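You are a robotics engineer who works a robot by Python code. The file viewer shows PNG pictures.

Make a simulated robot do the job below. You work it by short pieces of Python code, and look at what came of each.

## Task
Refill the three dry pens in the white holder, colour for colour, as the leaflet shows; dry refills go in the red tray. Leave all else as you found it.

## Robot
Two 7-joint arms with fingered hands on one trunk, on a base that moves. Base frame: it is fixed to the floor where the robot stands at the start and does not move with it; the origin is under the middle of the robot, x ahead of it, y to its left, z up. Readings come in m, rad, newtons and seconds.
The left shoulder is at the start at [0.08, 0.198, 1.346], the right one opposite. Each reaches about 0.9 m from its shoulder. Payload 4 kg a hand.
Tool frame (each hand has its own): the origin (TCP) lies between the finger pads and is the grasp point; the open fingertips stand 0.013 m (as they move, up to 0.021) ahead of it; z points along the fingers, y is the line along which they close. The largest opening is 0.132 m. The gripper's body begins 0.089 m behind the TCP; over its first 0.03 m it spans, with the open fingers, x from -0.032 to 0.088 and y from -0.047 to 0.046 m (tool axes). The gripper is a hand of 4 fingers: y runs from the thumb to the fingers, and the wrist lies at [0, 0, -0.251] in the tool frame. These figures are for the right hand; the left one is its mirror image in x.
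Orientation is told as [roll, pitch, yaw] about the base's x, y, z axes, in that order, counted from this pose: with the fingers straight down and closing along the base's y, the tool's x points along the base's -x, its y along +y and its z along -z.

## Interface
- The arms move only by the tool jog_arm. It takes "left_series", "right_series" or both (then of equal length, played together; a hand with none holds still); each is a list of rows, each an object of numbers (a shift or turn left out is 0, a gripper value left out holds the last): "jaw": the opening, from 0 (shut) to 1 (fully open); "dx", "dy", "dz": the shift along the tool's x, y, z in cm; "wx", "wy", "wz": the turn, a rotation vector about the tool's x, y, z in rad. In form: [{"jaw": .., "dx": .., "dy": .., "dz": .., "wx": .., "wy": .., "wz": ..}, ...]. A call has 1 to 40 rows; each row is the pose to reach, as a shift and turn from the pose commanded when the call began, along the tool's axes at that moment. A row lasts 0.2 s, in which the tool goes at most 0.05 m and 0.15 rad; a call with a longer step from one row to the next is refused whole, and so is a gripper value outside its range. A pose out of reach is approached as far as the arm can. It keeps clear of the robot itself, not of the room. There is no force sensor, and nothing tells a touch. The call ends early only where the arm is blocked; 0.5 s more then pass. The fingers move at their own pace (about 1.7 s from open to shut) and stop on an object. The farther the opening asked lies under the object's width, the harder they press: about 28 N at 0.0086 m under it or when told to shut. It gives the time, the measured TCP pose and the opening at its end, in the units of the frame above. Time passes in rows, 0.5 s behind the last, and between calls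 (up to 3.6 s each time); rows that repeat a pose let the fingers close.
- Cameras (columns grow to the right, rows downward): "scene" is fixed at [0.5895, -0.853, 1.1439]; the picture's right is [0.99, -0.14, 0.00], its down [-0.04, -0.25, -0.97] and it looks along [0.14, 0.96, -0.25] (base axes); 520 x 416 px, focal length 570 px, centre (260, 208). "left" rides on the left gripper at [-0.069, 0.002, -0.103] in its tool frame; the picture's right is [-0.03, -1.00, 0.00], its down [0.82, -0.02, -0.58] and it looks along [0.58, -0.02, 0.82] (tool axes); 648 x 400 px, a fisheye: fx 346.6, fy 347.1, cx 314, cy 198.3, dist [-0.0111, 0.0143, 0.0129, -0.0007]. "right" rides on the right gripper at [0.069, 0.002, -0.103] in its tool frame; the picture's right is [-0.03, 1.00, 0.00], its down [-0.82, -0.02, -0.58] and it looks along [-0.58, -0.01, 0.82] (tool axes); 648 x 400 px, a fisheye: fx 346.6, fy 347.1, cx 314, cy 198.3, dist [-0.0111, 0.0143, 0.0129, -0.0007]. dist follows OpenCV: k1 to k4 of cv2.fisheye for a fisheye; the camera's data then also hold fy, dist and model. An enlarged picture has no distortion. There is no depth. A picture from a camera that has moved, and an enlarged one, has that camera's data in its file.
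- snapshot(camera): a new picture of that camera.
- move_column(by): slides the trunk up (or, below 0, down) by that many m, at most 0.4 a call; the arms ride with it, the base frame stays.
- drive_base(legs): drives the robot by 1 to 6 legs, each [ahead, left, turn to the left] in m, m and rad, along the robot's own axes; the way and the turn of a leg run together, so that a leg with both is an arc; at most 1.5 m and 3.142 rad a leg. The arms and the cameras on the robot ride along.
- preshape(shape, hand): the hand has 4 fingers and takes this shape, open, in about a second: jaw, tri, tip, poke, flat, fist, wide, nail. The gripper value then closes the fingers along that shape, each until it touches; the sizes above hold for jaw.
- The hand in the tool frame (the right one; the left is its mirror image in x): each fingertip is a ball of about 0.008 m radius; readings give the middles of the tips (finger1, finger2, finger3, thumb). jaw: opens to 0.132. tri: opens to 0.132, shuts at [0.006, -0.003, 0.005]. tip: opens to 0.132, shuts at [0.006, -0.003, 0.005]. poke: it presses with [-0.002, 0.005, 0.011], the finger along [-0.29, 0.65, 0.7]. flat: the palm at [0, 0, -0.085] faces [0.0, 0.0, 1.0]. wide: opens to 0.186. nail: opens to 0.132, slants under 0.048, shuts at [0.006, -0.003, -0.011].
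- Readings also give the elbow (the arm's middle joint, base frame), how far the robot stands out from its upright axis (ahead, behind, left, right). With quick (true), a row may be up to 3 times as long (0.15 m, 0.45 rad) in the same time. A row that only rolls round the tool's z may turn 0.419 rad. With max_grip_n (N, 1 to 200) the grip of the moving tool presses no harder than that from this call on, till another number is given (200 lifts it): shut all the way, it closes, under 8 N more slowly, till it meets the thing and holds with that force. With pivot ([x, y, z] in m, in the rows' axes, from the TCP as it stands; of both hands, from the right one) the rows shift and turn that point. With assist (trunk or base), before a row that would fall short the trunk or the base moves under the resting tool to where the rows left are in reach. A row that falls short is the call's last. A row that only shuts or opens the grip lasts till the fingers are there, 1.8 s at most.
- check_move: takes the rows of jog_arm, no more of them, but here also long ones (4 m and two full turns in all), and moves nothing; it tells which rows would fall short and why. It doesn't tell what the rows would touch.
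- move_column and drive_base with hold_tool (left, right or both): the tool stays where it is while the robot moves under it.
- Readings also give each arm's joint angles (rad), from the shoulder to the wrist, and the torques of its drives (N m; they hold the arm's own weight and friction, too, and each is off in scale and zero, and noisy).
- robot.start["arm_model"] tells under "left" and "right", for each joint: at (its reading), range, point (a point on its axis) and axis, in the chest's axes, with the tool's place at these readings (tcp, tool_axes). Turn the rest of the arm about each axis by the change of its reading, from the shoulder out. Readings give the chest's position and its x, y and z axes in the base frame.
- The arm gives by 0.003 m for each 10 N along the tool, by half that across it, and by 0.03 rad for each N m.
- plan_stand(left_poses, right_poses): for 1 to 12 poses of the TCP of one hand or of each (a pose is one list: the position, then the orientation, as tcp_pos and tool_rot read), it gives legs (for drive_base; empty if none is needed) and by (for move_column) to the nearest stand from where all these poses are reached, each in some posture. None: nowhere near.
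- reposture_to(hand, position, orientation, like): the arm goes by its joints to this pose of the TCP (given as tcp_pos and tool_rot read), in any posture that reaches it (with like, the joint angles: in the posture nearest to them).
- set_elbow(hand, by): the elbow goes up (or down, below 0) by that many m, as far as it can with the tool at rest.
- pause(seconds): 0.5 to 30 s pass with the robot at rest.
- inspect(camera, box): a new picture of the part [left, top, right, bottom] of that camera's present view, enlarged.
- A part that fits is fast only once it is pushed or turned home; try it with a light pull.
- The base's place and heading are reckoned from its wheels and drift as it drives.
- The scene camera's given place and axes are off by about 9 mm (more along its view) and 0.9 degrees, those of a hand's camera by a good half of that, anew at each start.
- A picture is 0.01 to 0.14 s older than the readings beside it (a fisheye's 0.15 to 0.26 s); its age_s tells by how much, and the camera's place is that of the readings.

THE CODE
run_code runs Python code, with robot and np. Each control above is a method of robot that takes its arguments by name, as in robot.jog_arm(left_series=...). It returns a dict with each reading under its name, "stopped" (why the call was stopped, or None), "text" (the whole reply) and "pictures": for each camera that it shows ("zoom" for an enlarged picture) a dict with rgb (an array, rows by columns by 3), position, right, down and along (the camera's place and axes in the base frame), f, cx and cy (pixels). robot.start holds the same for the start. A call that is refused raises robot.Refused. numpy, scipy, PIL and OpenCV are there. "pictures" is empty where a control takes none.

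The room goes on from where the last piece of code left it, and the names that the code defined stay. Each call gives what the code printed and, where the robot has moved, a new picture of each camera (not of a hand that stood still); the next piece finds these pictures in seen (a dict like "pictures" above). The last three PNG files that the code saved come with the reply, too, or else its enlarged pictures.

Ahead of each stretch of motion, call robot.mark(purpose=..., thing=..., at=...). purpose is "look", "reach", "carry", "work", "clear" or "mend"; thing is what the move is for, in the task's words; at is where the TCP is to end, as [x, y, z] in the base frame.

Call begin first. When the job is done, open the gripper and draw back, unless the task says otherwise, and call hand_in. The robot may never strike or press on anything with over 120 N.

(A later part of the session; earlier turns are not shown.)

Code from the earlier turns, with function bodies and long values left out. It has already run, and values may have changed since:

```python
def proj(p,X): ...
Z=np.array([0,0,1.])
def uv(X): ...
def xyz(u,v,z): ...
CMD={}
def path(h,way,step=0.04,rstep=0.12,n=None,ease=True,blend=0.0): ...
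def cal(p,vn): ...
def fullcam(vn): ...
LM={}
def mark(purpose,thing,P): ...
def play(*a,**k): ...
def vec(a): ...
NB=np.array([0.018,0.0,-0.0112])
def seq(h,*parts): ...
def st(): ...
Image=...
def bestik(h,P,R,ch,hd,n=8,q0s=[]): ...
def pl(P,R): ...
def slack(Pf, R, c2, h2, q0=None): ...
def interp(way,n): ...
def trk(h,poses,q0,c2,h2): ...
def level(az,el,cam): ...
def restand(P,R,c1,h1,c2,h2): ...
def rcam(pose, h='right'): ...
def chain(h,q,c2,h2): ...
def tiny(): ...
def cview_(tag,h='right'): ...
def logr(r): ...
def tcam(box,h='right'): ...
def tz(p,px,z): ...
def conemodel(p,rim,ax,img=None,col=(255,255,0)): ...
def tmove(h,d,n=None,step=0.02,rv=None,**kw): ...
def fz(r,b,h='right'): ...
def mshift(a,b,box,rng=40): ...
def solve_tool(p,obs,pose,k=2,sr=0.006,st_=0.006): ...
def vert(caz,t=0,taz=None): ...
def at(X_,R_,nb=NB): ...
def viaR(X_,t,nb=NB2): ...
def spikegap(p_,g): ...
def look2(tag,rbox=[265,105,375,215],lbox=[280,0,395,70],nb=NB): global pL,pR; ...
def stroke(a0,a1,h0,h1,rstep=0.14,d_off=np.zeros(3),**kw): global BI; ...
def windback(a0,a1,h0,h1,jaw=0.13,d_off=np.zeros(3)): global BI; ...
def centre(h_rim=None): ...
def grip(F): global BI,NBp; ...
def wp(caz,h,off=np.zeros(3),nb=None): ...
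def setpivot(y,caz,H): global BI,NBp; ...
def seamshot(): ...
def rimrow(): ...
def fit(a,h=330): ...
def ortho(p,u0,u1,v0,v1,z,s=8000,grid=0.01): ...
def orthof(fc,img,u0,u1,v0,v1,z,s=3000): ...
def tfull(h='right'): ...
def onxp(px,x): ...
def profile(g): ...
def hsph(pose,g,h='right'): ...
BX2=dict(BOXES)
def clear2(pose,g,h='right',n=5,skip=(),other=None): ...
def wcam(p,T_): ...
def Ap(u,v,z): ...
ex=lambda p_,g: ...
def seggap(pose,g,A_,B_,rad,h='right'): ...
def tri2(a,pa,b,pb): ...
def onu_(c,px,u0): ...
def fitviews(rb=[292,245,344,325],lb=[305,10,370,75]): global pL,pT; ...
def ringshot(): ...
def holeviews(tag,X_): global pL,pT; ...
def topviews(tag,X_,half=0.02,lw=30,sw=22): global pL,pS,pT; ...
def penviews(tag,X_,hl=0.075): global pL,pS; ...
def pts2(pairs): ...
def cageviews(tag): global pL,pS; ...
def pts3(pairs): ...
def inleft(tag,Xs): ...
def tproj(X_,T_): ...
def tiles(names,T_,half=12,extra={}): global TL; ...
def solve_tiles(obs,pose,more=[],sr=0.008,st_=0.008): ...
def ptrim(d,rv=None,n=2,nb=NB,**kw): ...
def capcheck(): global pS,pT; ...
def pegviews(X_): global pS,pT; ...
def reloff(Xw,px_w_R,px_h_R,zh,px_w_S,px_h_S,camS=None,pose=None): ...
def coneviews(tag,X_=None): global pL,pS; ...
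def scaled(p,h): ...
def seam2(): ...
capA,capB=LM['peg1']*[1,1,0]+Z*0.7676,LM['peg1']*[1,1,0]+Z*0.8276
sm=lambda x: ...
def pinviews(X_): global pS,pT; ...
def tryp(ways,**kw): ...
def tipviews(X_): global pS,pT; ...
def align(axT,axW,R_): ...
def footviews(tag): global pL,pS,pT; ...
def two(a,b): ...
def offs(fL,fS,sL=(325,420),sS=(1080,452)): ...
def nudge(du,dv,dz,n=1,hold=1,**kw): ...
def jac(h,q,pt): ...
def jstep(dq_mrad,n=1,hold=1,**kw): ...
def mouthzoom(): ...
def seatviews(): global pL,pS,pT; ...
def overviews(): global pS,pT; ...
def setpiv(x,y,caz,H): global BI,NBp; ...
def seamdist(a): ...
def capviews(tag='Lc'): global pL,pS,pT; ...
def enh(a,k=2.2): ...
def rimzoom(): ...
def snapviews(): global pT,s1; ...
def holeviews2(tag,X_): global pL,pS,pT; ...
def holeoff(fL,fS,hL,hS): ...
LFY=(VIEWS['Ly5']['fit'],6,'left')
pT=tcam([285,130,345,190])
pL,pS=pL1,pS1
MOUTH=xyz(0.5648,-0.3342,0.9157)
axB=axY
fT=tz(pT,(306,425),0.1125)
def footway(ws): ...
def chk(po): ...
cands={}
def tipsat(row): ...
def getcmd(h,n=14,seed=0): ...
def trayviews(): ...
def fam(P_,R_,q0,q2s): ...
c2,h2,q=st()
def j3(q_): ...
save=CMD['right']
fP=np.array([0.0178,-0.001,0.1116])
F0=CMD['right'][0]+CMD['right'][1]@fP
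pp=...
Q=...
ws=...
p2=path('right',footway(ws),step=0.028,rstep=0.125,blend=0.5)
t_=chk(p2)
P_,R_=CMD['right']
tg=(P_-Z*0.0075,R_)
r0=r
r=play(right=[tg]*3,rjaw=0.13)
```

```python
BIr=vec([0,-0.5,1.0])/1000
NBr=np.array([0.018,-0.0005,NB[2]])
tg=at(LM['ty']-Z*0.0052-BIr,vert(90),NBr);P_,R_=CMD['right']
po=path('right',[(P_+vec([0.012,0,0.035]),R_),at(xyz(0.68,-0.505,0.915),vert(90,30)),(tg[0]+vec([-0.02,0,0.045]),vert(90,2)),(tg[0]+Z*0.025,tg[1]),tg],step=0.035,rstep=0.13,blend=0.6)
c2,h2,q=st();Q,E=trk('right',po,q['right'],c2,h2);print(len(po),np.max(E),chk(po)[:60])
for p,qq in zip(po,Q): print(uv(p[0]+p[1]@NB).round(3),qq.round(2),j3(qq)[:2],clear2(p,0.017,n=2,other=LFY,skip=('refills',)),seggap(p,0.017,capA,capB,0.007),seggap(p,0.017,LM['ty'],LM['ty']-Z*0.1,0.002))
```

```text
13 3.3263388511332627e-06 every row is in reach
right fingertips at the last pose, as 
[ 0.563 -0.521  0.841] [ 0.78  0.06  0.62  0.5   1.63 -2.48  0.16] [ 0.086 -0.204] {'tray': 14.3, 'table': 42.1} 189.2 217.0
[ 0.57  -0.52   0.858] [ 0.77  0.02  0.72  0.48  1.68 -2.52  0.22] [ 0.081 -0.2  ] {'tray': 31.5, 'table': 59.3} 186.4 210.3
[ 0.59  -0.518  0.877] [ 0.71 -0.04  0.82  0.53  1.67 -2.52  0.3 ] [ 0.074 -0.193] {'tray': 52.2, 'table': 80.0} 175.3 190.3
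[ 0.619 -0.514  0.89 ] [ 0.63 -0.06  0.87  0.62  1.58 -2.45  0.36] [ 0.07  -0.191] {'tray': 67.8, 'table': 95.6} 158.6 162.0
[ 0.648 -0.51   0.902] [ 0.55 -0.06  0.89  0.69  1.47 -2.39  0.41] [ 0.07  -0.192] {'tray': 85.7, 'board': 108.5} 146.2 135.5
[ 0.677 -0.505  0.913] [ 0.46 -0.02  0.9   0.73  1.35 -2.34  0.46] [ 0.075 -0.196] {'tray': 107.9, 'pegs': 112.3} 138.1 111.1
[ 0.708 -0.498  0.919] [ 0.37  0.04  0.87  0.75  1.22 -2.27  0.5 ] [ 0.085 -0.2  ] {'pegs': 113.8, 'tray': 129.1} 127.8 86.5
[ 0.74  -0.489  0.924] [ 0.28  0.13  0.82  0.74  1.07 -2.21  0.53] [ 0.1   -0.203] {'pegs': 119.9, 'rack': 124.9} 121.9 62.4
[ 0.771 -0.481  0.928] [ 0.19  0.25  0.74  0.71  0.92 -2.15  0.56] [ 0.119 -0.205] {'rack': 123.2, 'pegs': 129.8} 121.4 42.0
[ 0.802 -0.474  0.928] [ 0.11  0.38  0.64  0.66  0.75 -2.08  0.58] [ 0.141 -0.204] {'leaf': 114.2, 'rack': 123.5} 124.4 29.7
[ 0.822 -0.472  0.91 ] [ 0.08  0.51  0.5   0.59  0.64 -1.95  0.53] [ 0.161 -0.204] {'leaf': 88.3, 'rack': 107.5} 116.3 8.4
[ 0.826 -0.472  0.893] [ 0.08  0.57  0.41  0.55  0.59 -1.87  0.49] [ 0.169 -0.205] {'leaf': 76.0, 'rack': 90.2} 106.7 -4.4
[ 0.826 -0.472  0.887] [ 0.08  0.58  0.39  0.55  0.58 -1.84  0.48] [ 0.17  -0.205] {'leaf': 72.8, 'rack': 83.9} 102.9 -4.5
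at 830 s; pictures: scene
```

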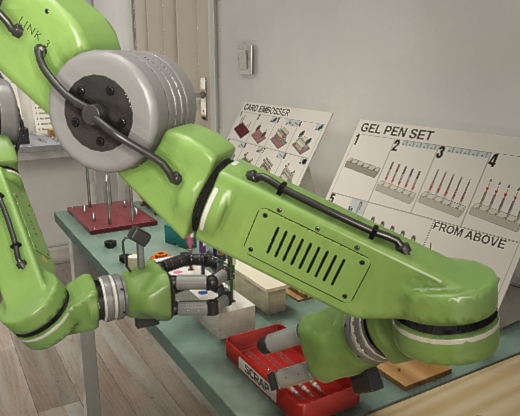

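```python
po=path('right',[(P_+vec([0.012,0,0.035]),R_),at(xyz(0.68,-0.505,0.915),vert(90,30)),(tg[0]+vec([-0.02,0,0.045]),vert(90,2)),(tg[0]+Z*0.028,tg[1]),tg],step=0.03,rstep=0.13,blend=0.5)
print([uv(p[0]+p[1]@NB).round(3).tolist() for p in po[-5:]])
mark('reach','new yellow refill',tg[0])
r=play(right=po+[tg]*3)
tipviews(LM['ty'])
```

```text
[[0.79, -0.477, 0.93], [0.815, -0.473, 0.924], [0.825, -0.472, 0.905], [0.826, -0.472, 0.892], [0.826, -0.472, 0.887]]
right t 834.0 uvz [ 0.8272 -0.4905  0.8764] err mm(uvz) [ 1.4 -0.1  0.8] rot err [ 0.    -0.001  0.002] gap 0.0157
  tips [[0.0181, 0.0159, -0.0103], [-0.0177, 0.0158, -0.0121], [-0.0187, -0.0164, -0.0105], [0.0194, -0.0167, -0.0115]] 
  q [0.084, 0.56, 0.443, 0.515, 0.576, -1.833, 0.471] chest [0.2738, -0.1427, 1.384]
at 834 s; pictures: scene, right, z1.png
```

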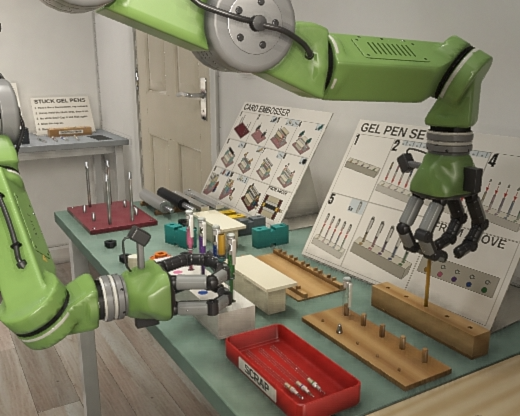

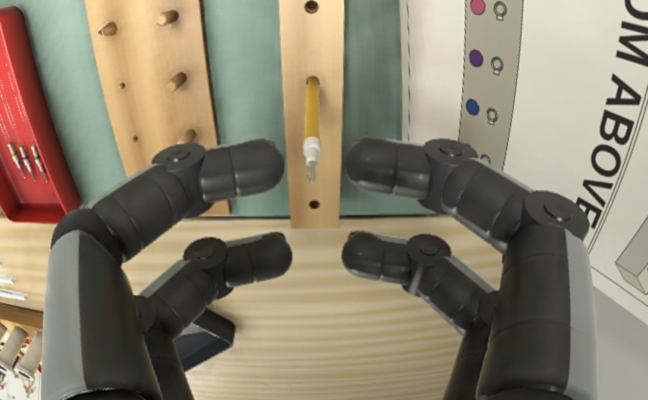

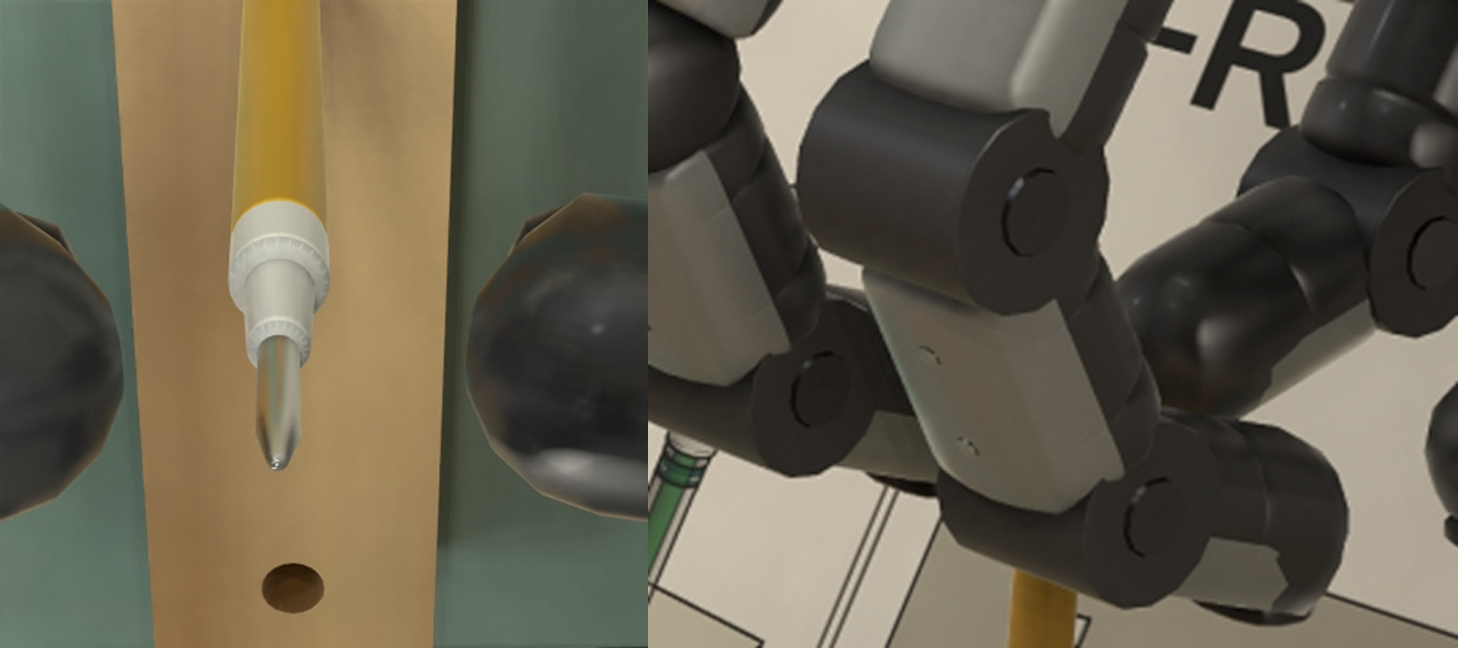

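```python
for z in(-0.0155,-0.0165,-0.0175): print(z,(tz(pT,(276,467),z)*1000).round(1),(tz(pT,(279,342),z+0.0106)*1000).round(1),(tz(pT,(279,275),z+0.018)*1000).round(1))
ptrim([-1.4,-0.6,0],n=1,quiet=True)
t=grip(11)
tipviews(LM['ty'])
```

```text
-0.0155 [ 14.8  -1.3 -15.5] [16.  -1.2 -4.9] [16.2 -1.2  2.5]
-0.0165 [ 15.5  -1.3 -16.5] [16.6 -1.2 -5.9] [16.7 -1.2  1.5]
-0.0175 [ 16.1  -1.3 -17.5] [17.1 -1.1 -6.9] [17.2 -1.2  0.5]
tips [[17.8, 7.6, -10.9], [-18.4, 6.7, -11.4], [-18.0, -5.7, -12.0], [19.3, -7.9, -11.8]]
at 837 s; pictures: scene, right, z1.png
```

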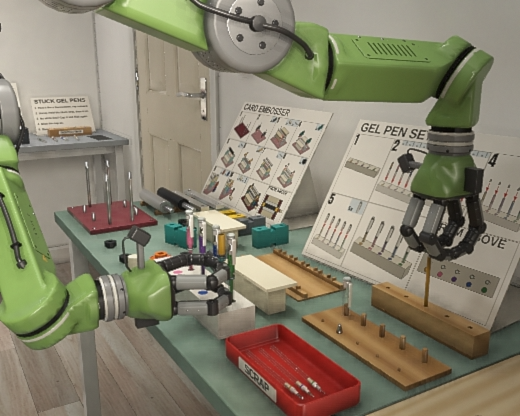

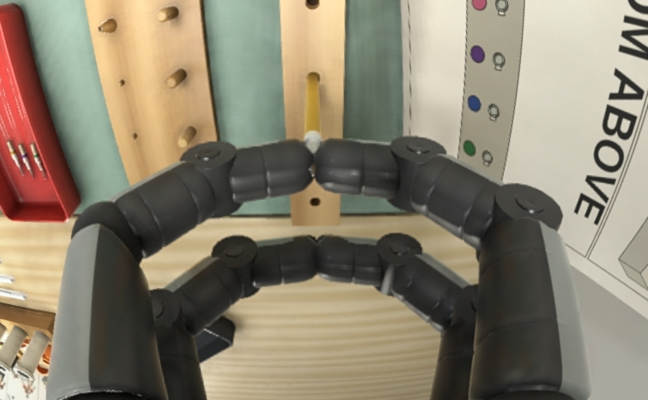

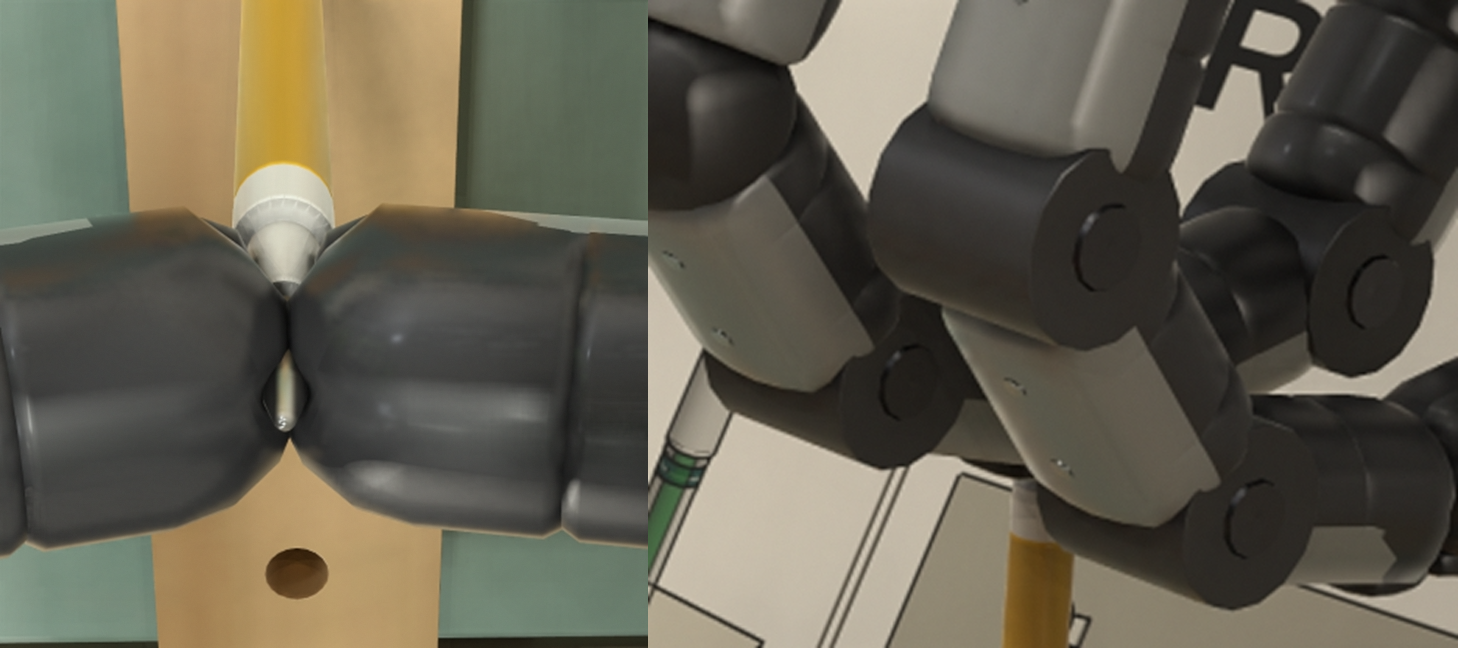

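```python
P_,R_=CMD['right'];tg=(P_+Z*0.054,R_)
po=seq('right',([(P_+Z*0.006,R_)],dict(n=1,ease=False)),([tg],dict(step=0.014)))
mark('carry','new yellow refill',tg[0])
r=play(right=po+[tg]*2)
pT=tcam([290,30,340,90]);pT2=tcam([265,105,375,215])
q_=proj(fullcam('S'),LM['ty']-Z*0.075);pS=scaled(cal(robot.inspect(camera='scene',box=[int(q_[0])-22,int(q_[1])-22,int(q_[0])+22,int(q_[1])+22])['pictures']['zoom'],'S'),648)
Image.fromarray(np.hstack([pT['rgb'],pT2['rgb'],pS['rgb']])).save('z1.png')
```

```text
right t 838.4 uvz [ 0.8274 -0.491   0.9306] err mm(uvz) [2.2 0.7 1. ] rot err [ 0.001 -0.003  0.002] gap 0.0001
  tips [[0.0178, 0.0076, -0.0109], [-0.0184, 0.0067, -0.0114], [-0.018, -0.0057, -0.012], [0.0193, -0.0079, -0.0118]] 
  q [0.087, 0.489, 0.628, 0.536, 0.674, -2.025, 0.565] chest [0.2737, -0.1427, 1.384]
at 838 s; pictures: scene, right
```

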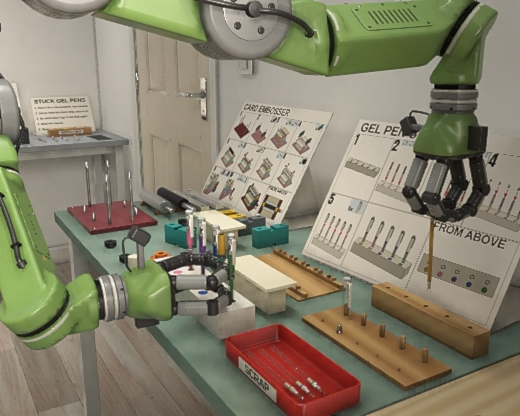

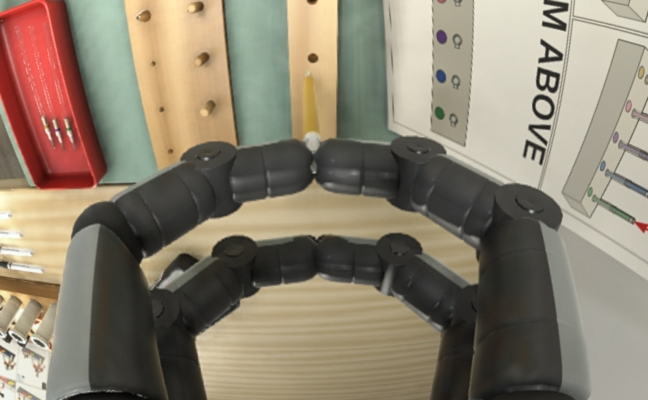

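```python
print(pT['rgb'].shape)
Image.fromarray(np.hstack([pT['rgb'],pT2['rgb']])).save('z1.png');Image.fromarray(pS['rgb']).save('z2.png')
```

```text
(648, 648, 3)
at 838 s; pictures: z1.png, z2.png
```

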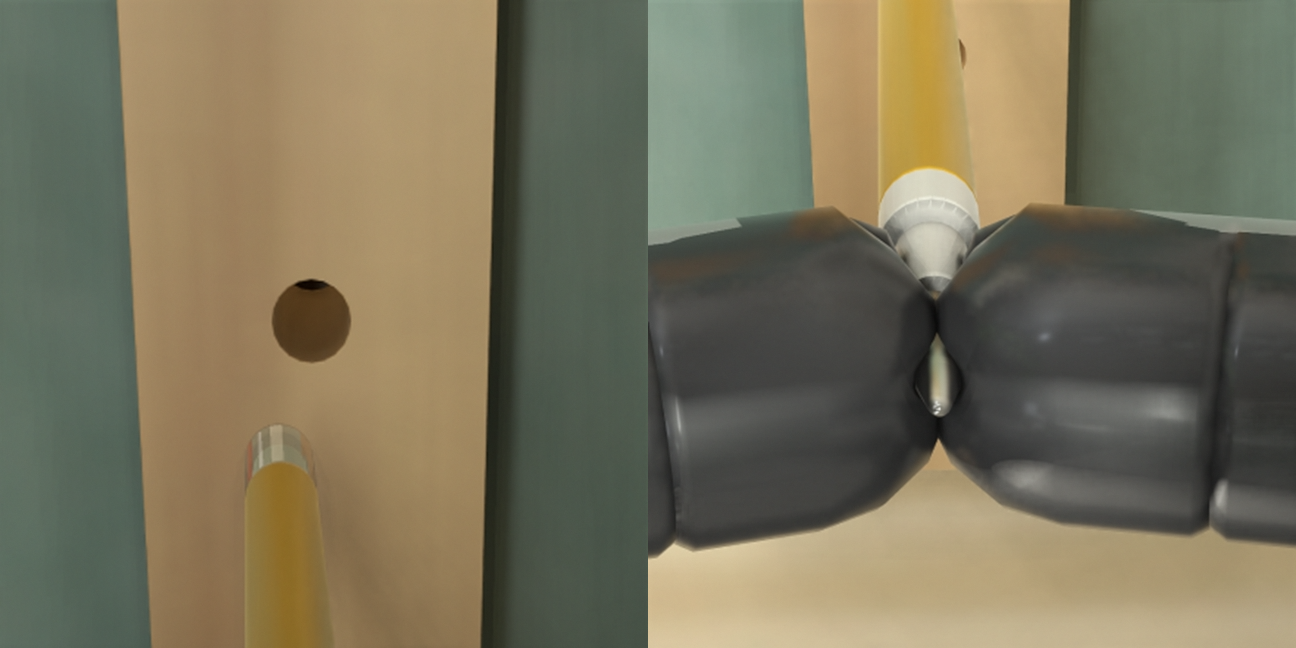

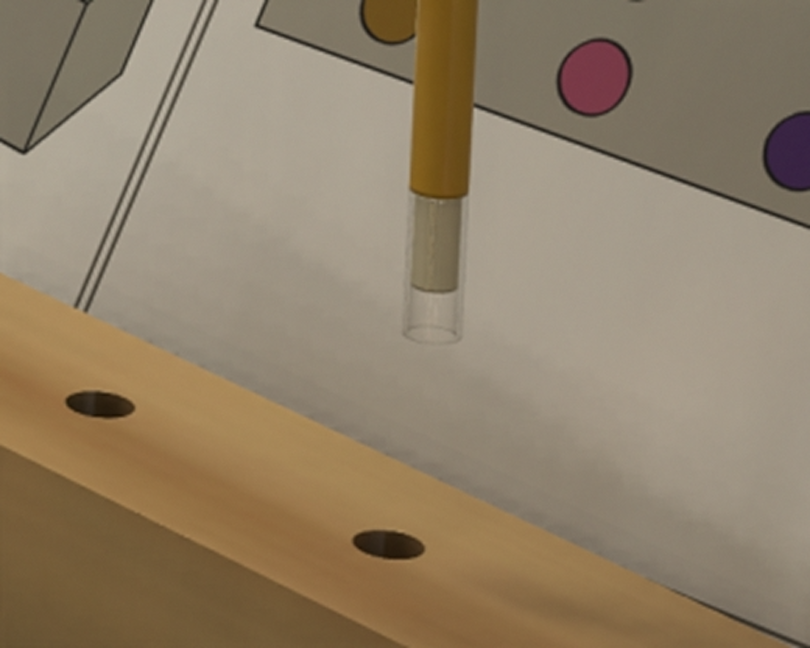

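```python
fT=tz(pT,(279,453),0.1120);hT=tz(pT2,(281,240),0.0022);tT=tz(pT2,(290,409),-0.0157);print((fT*1000).round(1),(hT*1000).round(1),(tT*1000).round(1))
axT=(fT-hT)/np.linalg.norm(fT-hT);print(axT, np.degrees(np.arccos(axT[2])))
Ri=align(axT,-axB,vert(90))
BIw=vec([0.5,-0.5,0.7])/1000
def footat(X_,R2=None): R2=Ri if R2 is None else R2; return (X_-BIw-R2@fT,R2)
tg=footat(MOUTH+axB*0.007);P_,R_=CMD['right'];F0=P_+R_@fT;print(uv(F0))
po=path('right',[(F0+vec([-0.02,0.005,0.04])-R_@fT,R_),footat(xyz(0.69,-0.42,0.915)),footat(MOUTH+vec([0.022,-0.022,0.022])),footat(MOUTH+axB*0.016),tg],step=0.035,rstep=0.1,blend=0.5)
c2,h2,q=st();Q,E=trk('right',po,q['right'],c2,h2);print(len(po),np.max(E),chk(po)[:60])
for p,qq in zip(po,Q): print(uv(p[0]+p[1]@fT).round(3),qq.round(2),j3(qq)[:2],clear2(p,0.0,n=2,other=LFY,skip=('refills',)))
print(uv(capA),uv(capB))
```

```text
[ 12.7  -3.9 112. ] [18.5 -1.   2.2] [ 18.3  -0.5 -15.7]
[-0.0533 -0.0264  0.9982] 3.410974515703627
[ 0.8213 -0.4791  0.8176]
13 3.467600382925858e-06 every row is in reach
right fingertips at the last pose, as 
[ 0.818 -0.478  0.823] [ 0.09  0.46  0.66  0.54  0.69 -2.05  0.58] [ 0.153 -0.204] {'leaf': 105.4, 'rack': 143.6}
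[ 0.81  -0.476  0.84 ] [ 0.08  0.4   0.75  0.57  0.73 -2.13  0.63] [ 0.144 -0.203] {'leaf': 121.1, 'rack': 160.7}
[ 0.791 -0.469  0.862] [ 0.08  0.28  0.91  0.61  0.81 -2.24  0.71] [ 0.124 -0.201] {'leaf': 147.7, 'rack': 182.4}
[ 0.765 -0.456  0.876] [ 0.07  0.1   1.08  0.67  0.89 -2.34  0.78] [ 0.096 -0.198] {'leaf': 178.5, 'rack': 199.3}
[ 0.738 -0.443  0.89 ] [ 0.05 -0.06  1.24  0.73  0.95 -2.42  0.86] [ 0.068 -0.197] {'green': 190.1, 'leaf': 209.3}
[ 0.711 -0.43   0.904] [ 0.04 -0.23  1.39  0.78  1.02 -2.48  0.92] [ 0.041 -0.196] {'green': 177.5, 'blue': 207.8}
[ 0.683 -0.415  0.915] [ 0.02 -0.39  1.52  0.85  1.06 -2.53  0.99] [ 0.014 -0.196] {'green': 168.0, 'blue': 196.4}
[ 0.655 -0.398  0.922] [-0.03 -0.55  1.62  0.93  1.08 -2.56  1.06] [-0.01 -0.2 ] {'green': 158.0, 'blue': 183.6}
[ 0.627 -0.381  0.928] [-0.08 -0.69  1.66  1.05  1.13 -2.62  1.16] [-0.028 -0.206] {'green': 150.7, 'blue': 172.6}
[ 0.6   -0.364  0.934] [-0.14 -0.81  1.66  1.21  1.21 -2.71  1.29] [-0.041 -0.214] {'green': 149.8, 'other': 161.8}
[ 0.576 -0.345  0.934] [-0.21 -0.9   1.66  1.31  1.21 -2.71  1.37] [-0.051 -0.225] {'other': 145.8, 'green': 147.7}
[ 0.565 -0.334  0.928] [-0.25 -0.94  1.63  1.36  1.19 -2.69  1.39] [-0.052 -0.231] {'other': 134.0, 'green': 141.5}
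[ 0.564 -0.334  0.922] [-0.26 -0.93  1.6   1.38  1.17 -2.67  1.38] [-0.051 -0.231] {'other': 128.6, 'green': 135.7}
[ 0.7427 -0.3928  0.7676] [ 0.7427 -0.3928  0.8276]
at 838 s; pictures: scene
```

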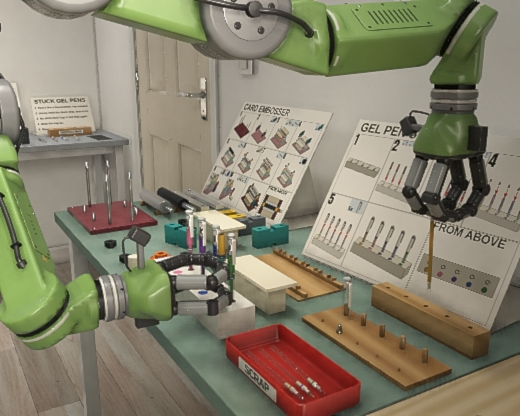

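```python
mark('carry','new yellow refill',tg[0])
r=play(right=po+[tg]*4);print([l for l in r['text'].split('\n') if 'out of reach' in l])
footviews('y4a')
```

```text
right t 841.9 uvz [ 0.5633 -0.3522  1.0329] err mm(uvz) [-0.6  0.1 -0.3] rot err [-0.002 -0.002 -0.   ] gap 0.0001
  tips [[0.0178, 0.0076, -0.0109], [-0.0184, 0.0067, -0.0114], [-0.018, -0.0057, -0.012], [0.0188, -0.0065, -0.0119]] 
  q [-0.258, -0.939, 1.627, 1.36, 1.155, -2.656, 1.367] chest [0.272, -0.1434, 1.3831]
[]
left true [ 0.5724 -0.333   0.8452]
at 842 s; pictures: scene, right, z1.png
```

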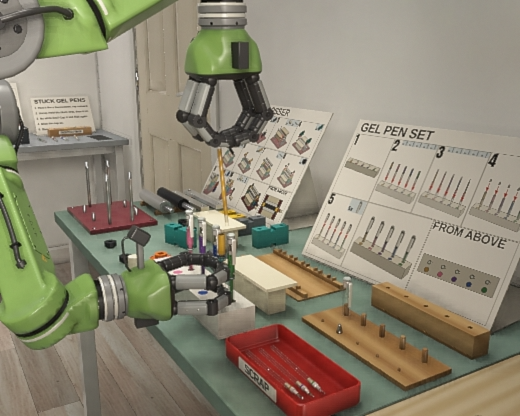

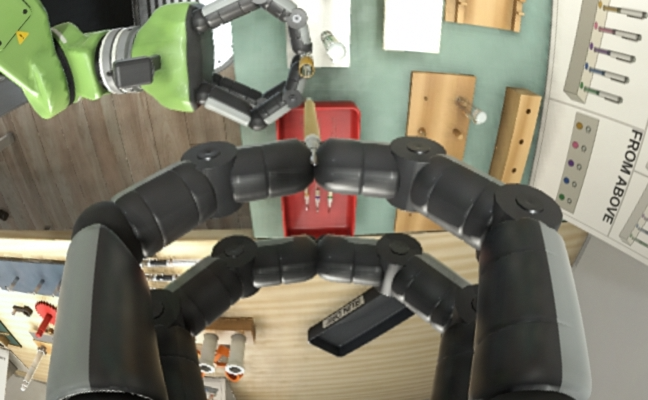

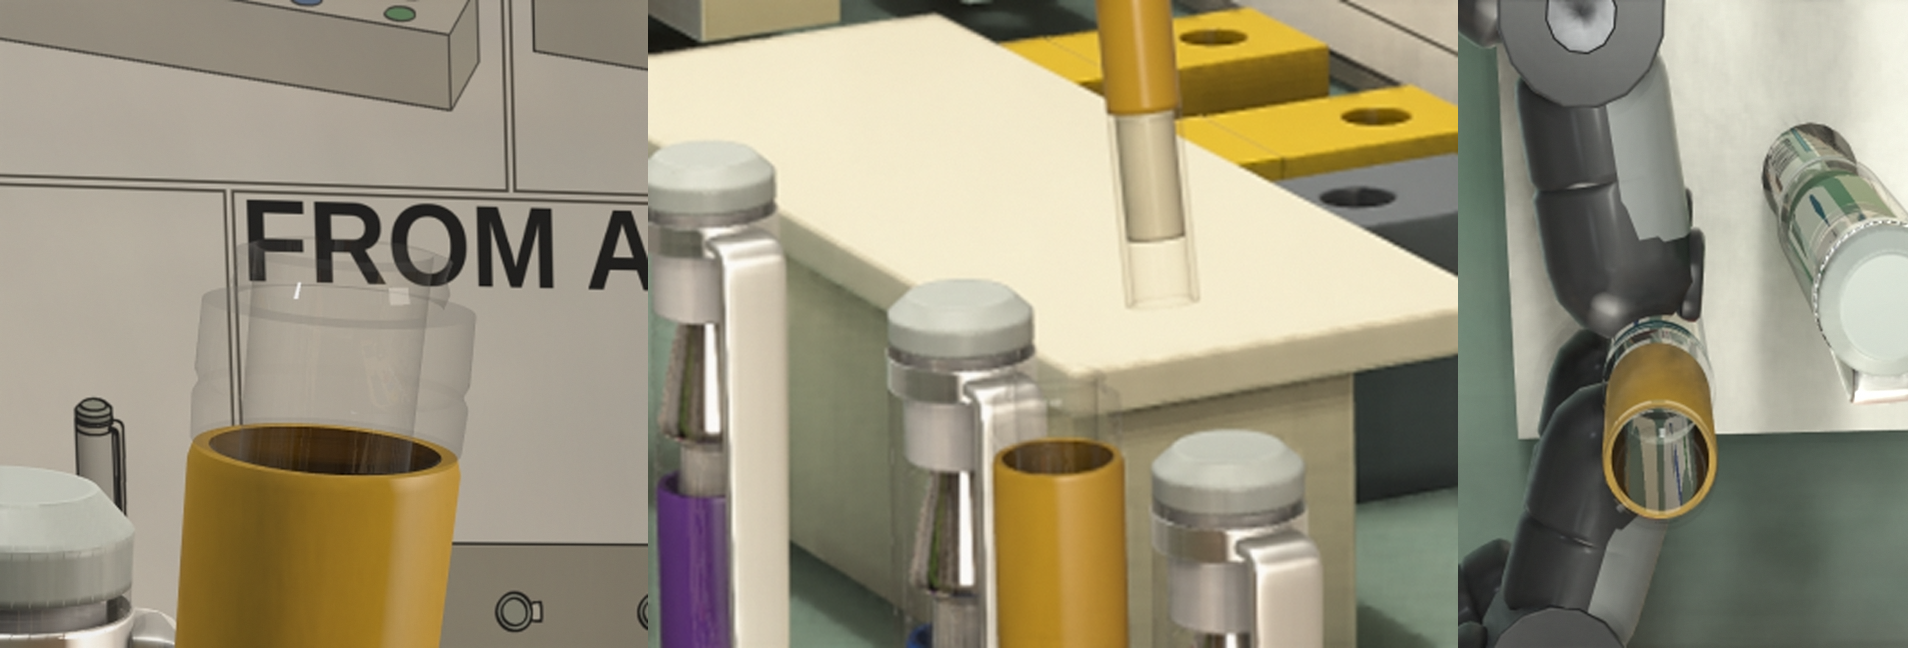

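```python
pT=tcam([285,75,340,130]);pT2=tcam([275,115,355,195])
pS2=scaled(cal(robot.inspect(camera='scene',box=[190,110,255,175])['pictures']['zoom'],'S'),648)
Image.fromarray(np.hstack([pT['rgb'],pT2['rgb']])).save('z1.png');Image.fromarray(pS2['rgb']).save('z2.png')
```

```text
at 842 s; pictures: z1.png, z2.png
```

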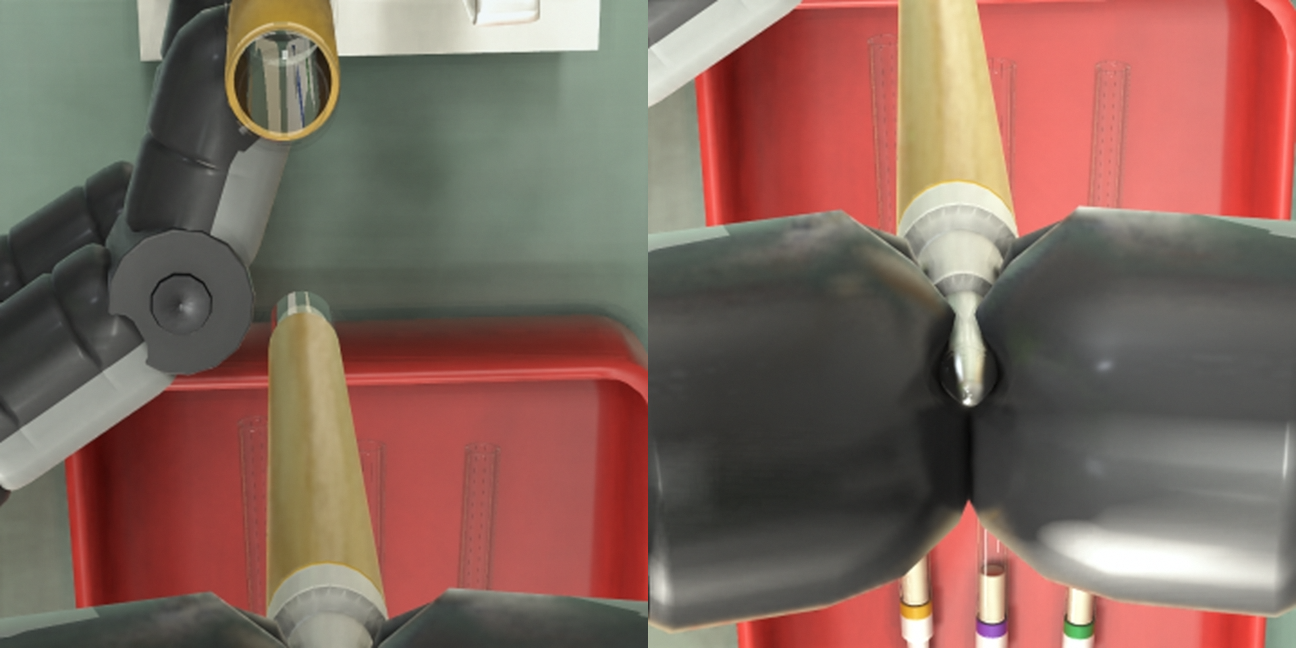

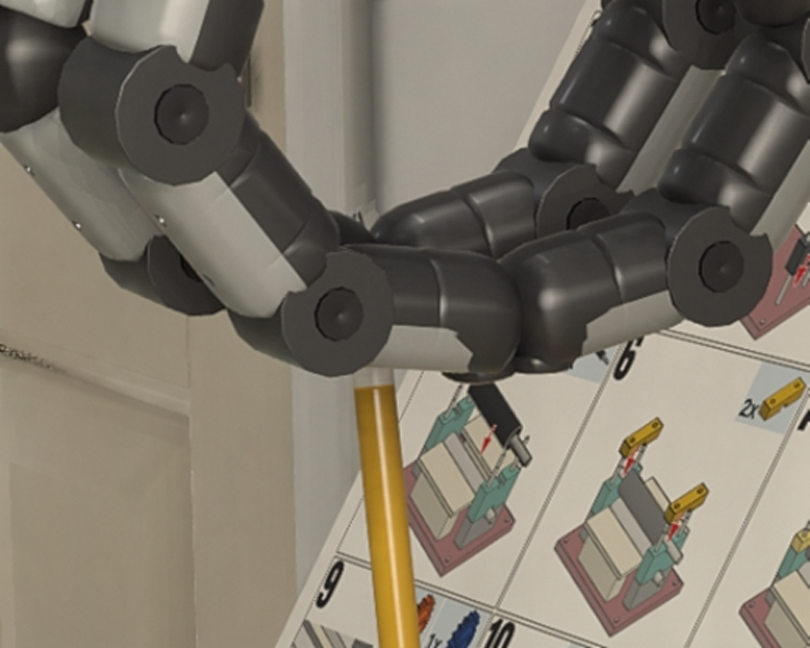

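```python
fT=tz(pT,(302,318),0.1100);hT=tz(pT2,(309,243),0.0022);tT=tz(pT2,(321,395),-0.0155);print((fT*1000).round(1),(hT*1000).round(1),(tT*1000).round(1),np.linalg.norm(fT-tT))
axT=(fT-hT)/np.linalg.norm(fT-hT);print(axT, np.degrees(np.arccos(axT[2])))
P_,R_=CMD['right'];print('foot cmd',uv(P_+R_@fT))
# true foot from the hand camera (relative to the sleeve) and the scene camera
Xsl=xyz(0.5649,-0.3343,0.909)
pT_keep=pT
x=reloff(Xsl,(282,83),(302,318),0.1100,(1058-648,457),(1162-648,300))
print(uv(Xsl+x),'true minus cmd',(uv(Xsl+x)-uv(P_+R_@fT))*1000)
```

```text
[ -4.1  -4.  110. ] [19.  -1.   2.2] [ 21.1  -0.4 -15.5] 0.12805777280643657
[-0.2095 -0.0271  0.9774] 12.198237038007896
foot cmd [ 0.5641 -0.3506  0.9231]
held in tool [ -4.1  -4.  110. ] held minus target uvz [  0.9  -16.34  16.59] res 0.06
[ 0.5658 -0.3506  0.9256] true minus cmd [ 1.6632 -0.0606  2.4832]
at 842 s; pictures: none, as the robot has not moved
```

```python
Ri=align(axT,-axB,CMD['right'][1]);BIw=vec([1.5,-0.1,2.2])/1000
tg=footat(MOUTH+axB*0.0055)
po=path('right',[tg],n=5)
c2,h2,q=st();Q,E=trk('right',po+[footat(MOUTH-axB*d) for d in(0,0.03,0.06,0.09,0.112)],q['right'],c2,h2);print(np.max(E),[j3(qq)[:2].tolist() for qq in Q],Q[-1].round(2))
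print(clear2(footat(MOUTH-axB*0.112),0.0,n=3,other=LFY))
mark('carry','new yellow refill',tg[0])
r=play(right=po+[tg]*4);print([l for l in r['text'].split('\n') if 'out of reach' in l])
footviews('y4b')
```

```text
2.145223163962936e-06 [[-0.053, -0.229], [-0.054, -0.225], [-0.055, -0.22], [-0.056, -0.215], [-0.056, -0.213], [-0.055, -0.213], [-0.05, -0.212], [-0.045, -0.212], [-0.04, -0.211], [-0.036, -0.211]] [-0.12 -0.76  1.11  1.46  0.98 -2.18  0.91]
{'green': 16.7, 'other': 38.0, 'blue': 51.4}
right t 843.9 uvz [ 0.5639 -0.3555  1.0276] err mm(uvz) [ 1.  -2.4  0.1] rot err [ 0.     0.003 -0.   ] gap 0.0001
  tips [[0.0178, 0.0076, -0.0109], [-0.0184, 0.0067, -0.0114], [-0.018, -0.0057, -0.012], [0.0188, -0.0065, -0.0119]] 
  q [-0.113, -0.951, 1.571, 1.414, 1.267, -2.574, 1.23] chest [0.2721, -0.1435, 1.3831]
[]
left true [ 0.5725 -0.333   0.8451]
at 844 s; pictures: scene, right, z1.png
```

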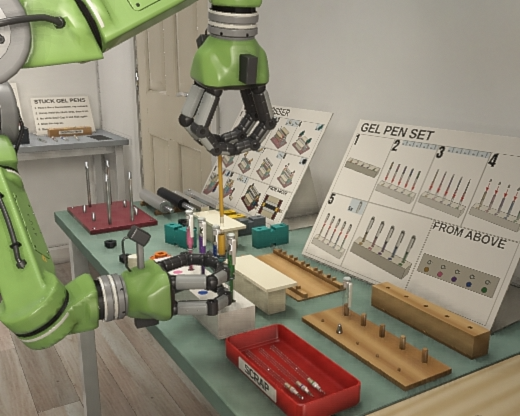

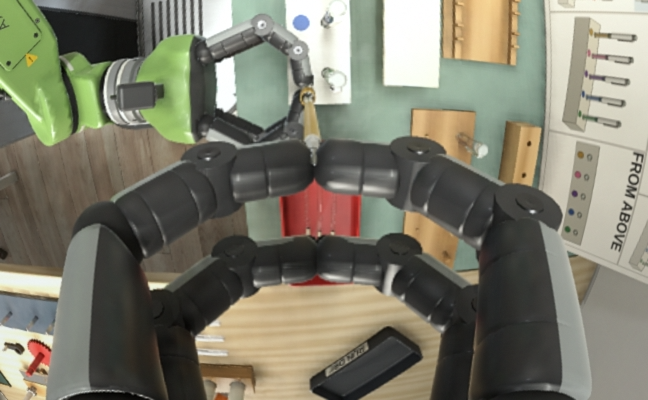

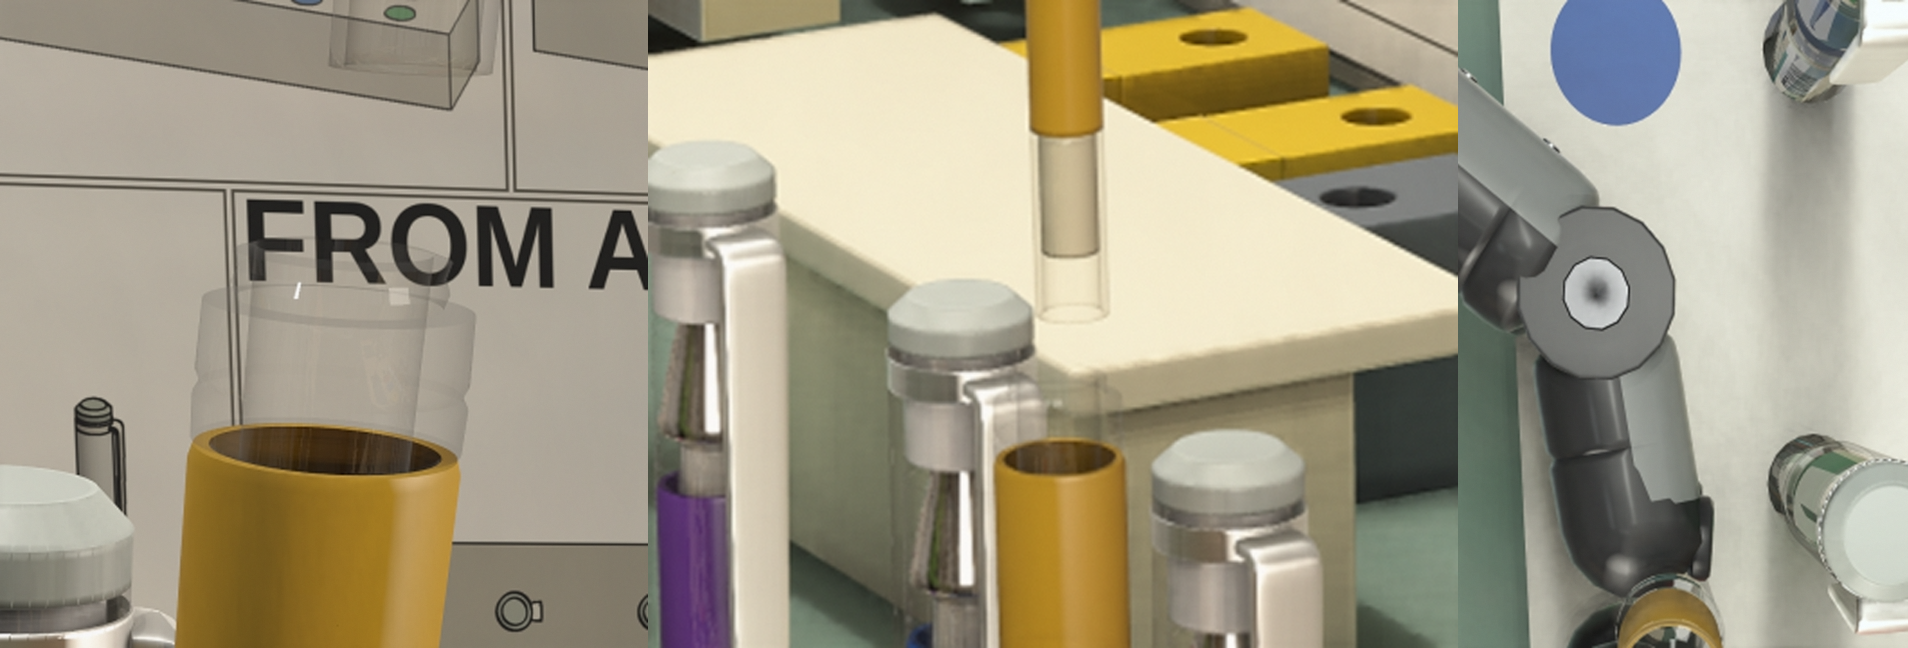

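```python
sL,sS=(324,450),(1060,457)
d=offs((411,66),(1073,312),sL,sS)
```

```text
lateral [ 0.49 -1.94] above mouth 5.4 0.58 0.52
at 844 s; pictures: none, as the robot has not moved
```

```python
r=nudge(-0.5,1.9,-4.0,n=2,hold=3)
def footviews2(tag):
    global pT
    footviews(tag);pT=tcam([285,75,335,125]);Image.fromarray(np.hstack([pL['rgb'],pS['rgb'],pT['rgb'][:,100:550]])).save('z1.png')
footviews2('y4c')
```

```text
right t 845.0 uvz [ 0.5633 -0.3524  1.0242] err mm(uvz) [ 0.9 -1.2  0.7] rot err [ 0.     0.003 -0.   ] gap 0.0001
  tips [[0.0178, 0.0076, -0.0109], [-0.0184, 0.0067, -0.0114], [-0.018, -0.0057, -0.012], [0.0191, -0.0069, -0.0112]] 
  q [-0.12, -0.942, 1.553, 1.417, 1.255, -2.56, 1.225] chest [0.272, -0.1434, 1.3831]
left true [ 0.5724 -0.3331  0.8451]
at 845 s; pictures: scene, right, z1.png
```

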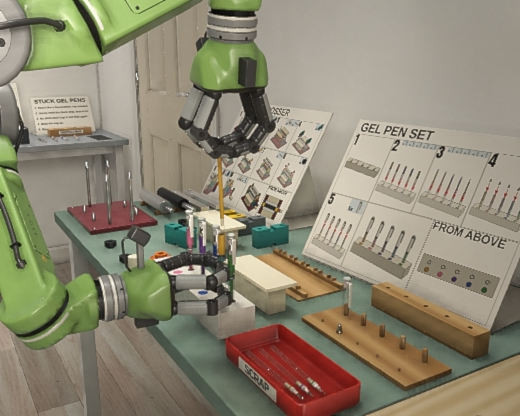

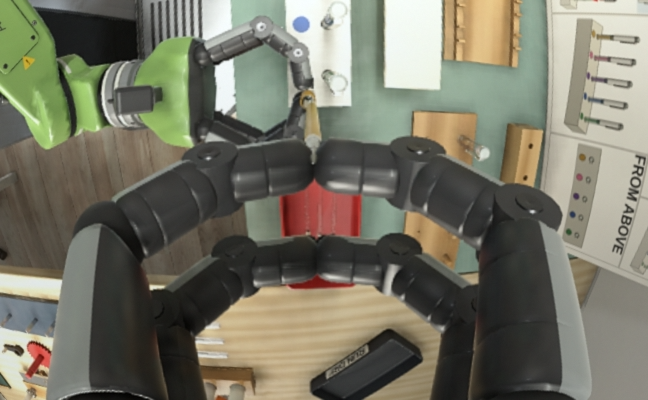

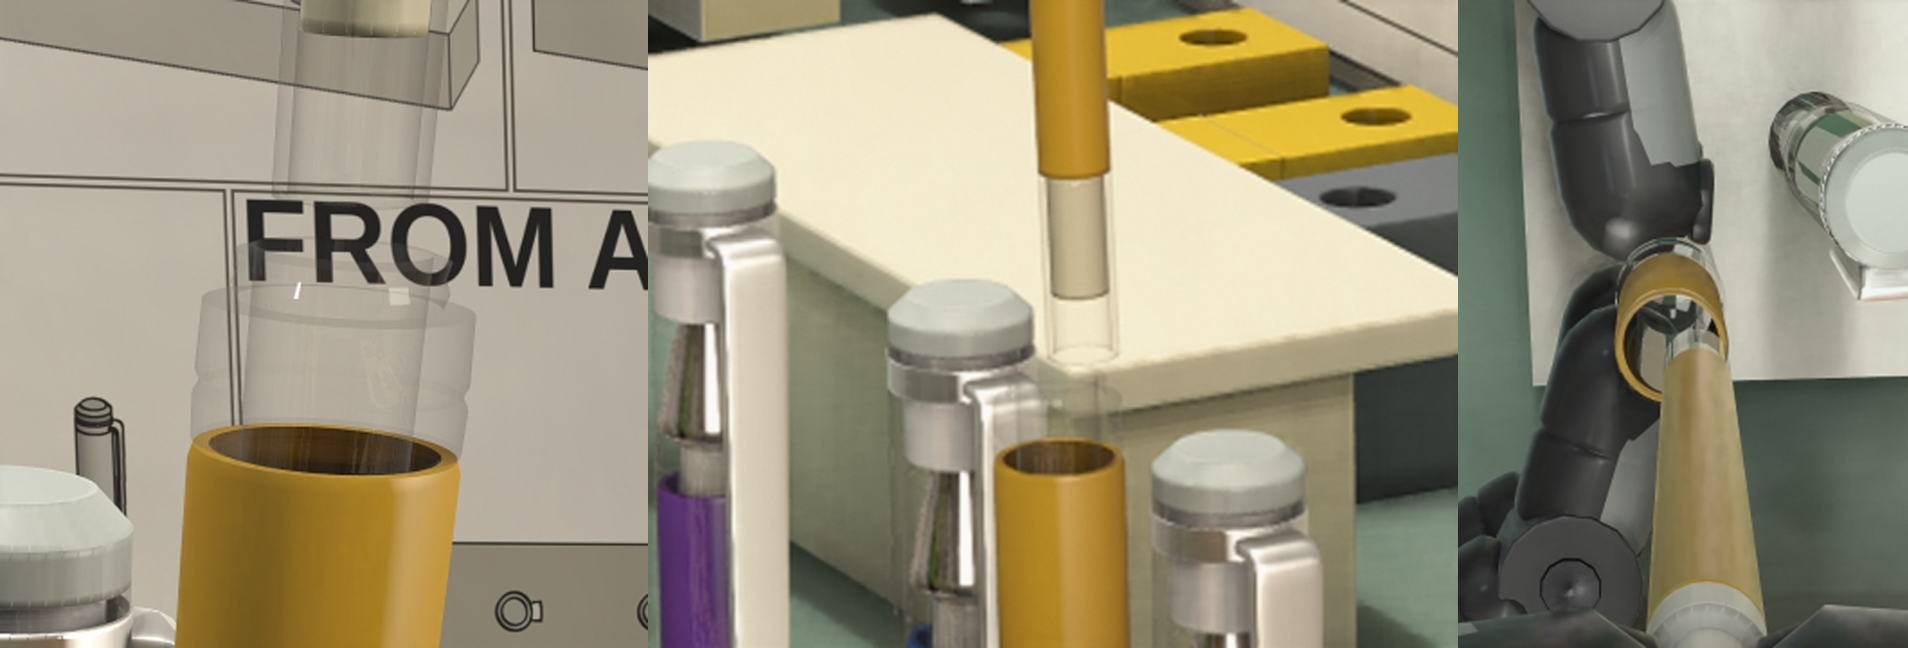

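```python
d=offs((351,199),(1085,354),sL,sS)
```

```text
lateral [ 2.13 -0.51] above mouth 1.31 0.38 0.52
at 845 s; pictures: none, as the robot has not moved
```

```python
r=nudge(-2.1,0.4,-1.8,n=1,hold=3)
footviews2('y4d')
```

```text
right t 845.9 uvz [ 0.5627 -0.3513  1.0223] err mm(uvz) [ 2.4 -0.5  0.6] rot err [ 0.001  0.001 -0.001] gap 0.0001
  tips [[0.0178, 0.0076, -0.0109], [-0.0184, 0.0067, -0.0114], [-0.018, -0.0057, -0.012], [0.0191, -0.0069, -0.0112]] 
  q [-0.124, -0.948, 1.545, 1.428, 1.25, -2.553, 1.222] chest [0.2721, -0.1434, 1.3831]
left true [ 0.5724 -0.333   0.8451]
at 846 s; pictures: scene, z1.png
```

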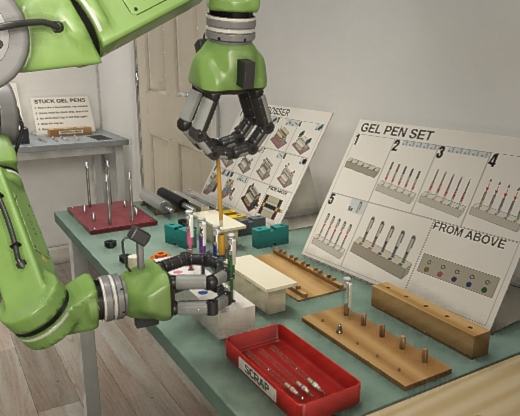

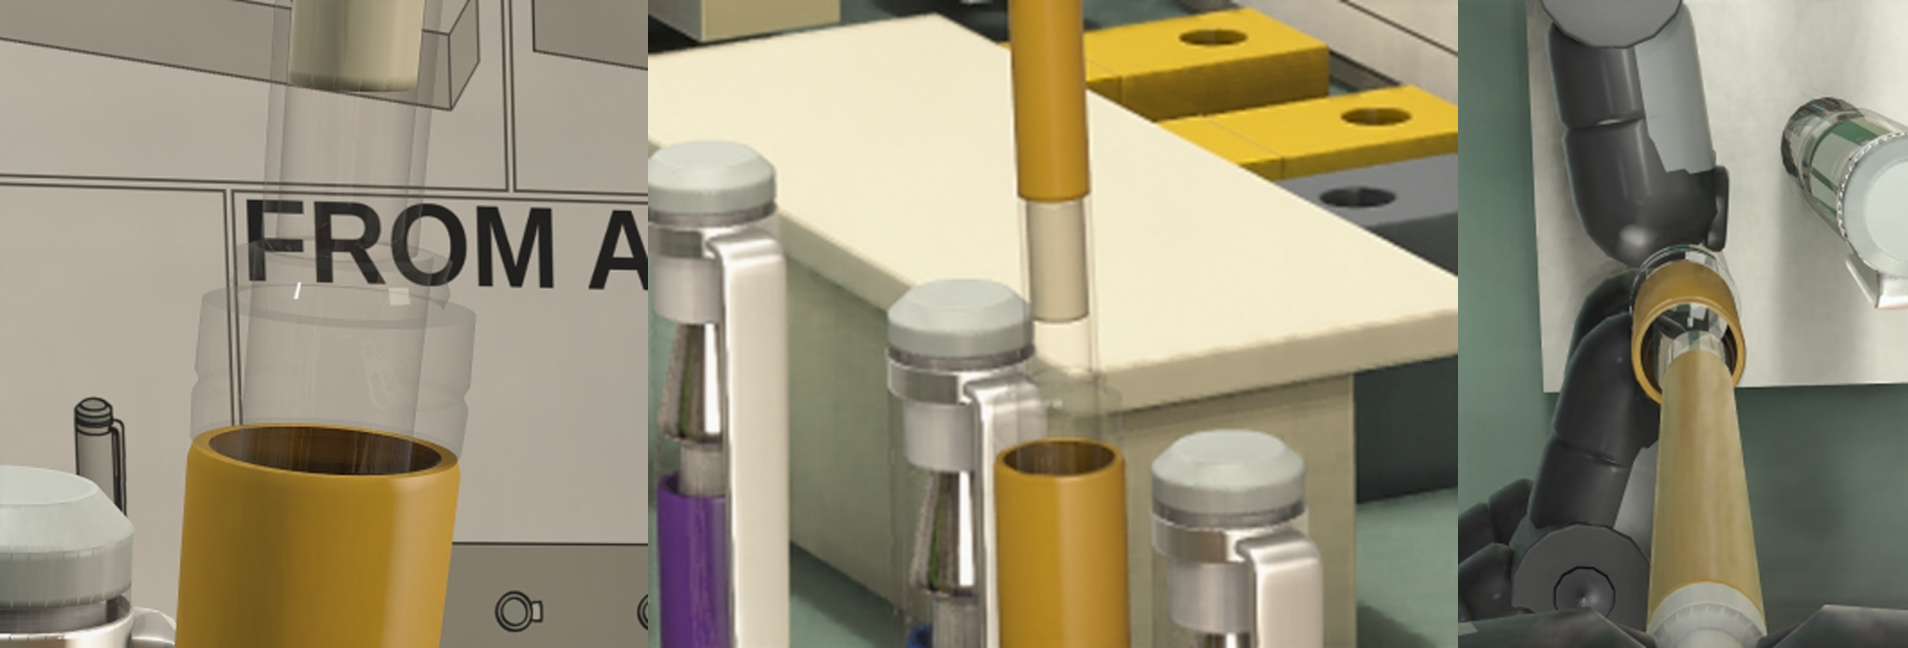

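```python
d=offs((342,254),(1063,377),sL,sS)
r=nudge(-0.2,0.1,-4.5,n=2,hold=3)
footviews2('y4e')
```

```text
lateral [ 0.4  -0.09] above mouth -0.31 0.52 0.53
right t 847.6 uvz [ 0.5622 -0.352   1.0174] err mm(uvz) [ 2.1 -1.3  0.2] rot err [ 0.     0.003 -0.   ] gap 0.0001
  tips [[0.0178, 0.0076, -0.0109], [-0.0184, 0.0067, -0.0114], [-0.018, -0.0057, -0.012], [0.0191, -0.0069, -0.0112]] 
  q [-0.122, -0.941, 1.525, 1.433, 1.237, -2.539, 1.21] chest [0.2721, -0.1434, 1.3831]
left true [ 0.5724 -0.333   0.8451]
at 848 s; pictures: scene, right, z1.png
```

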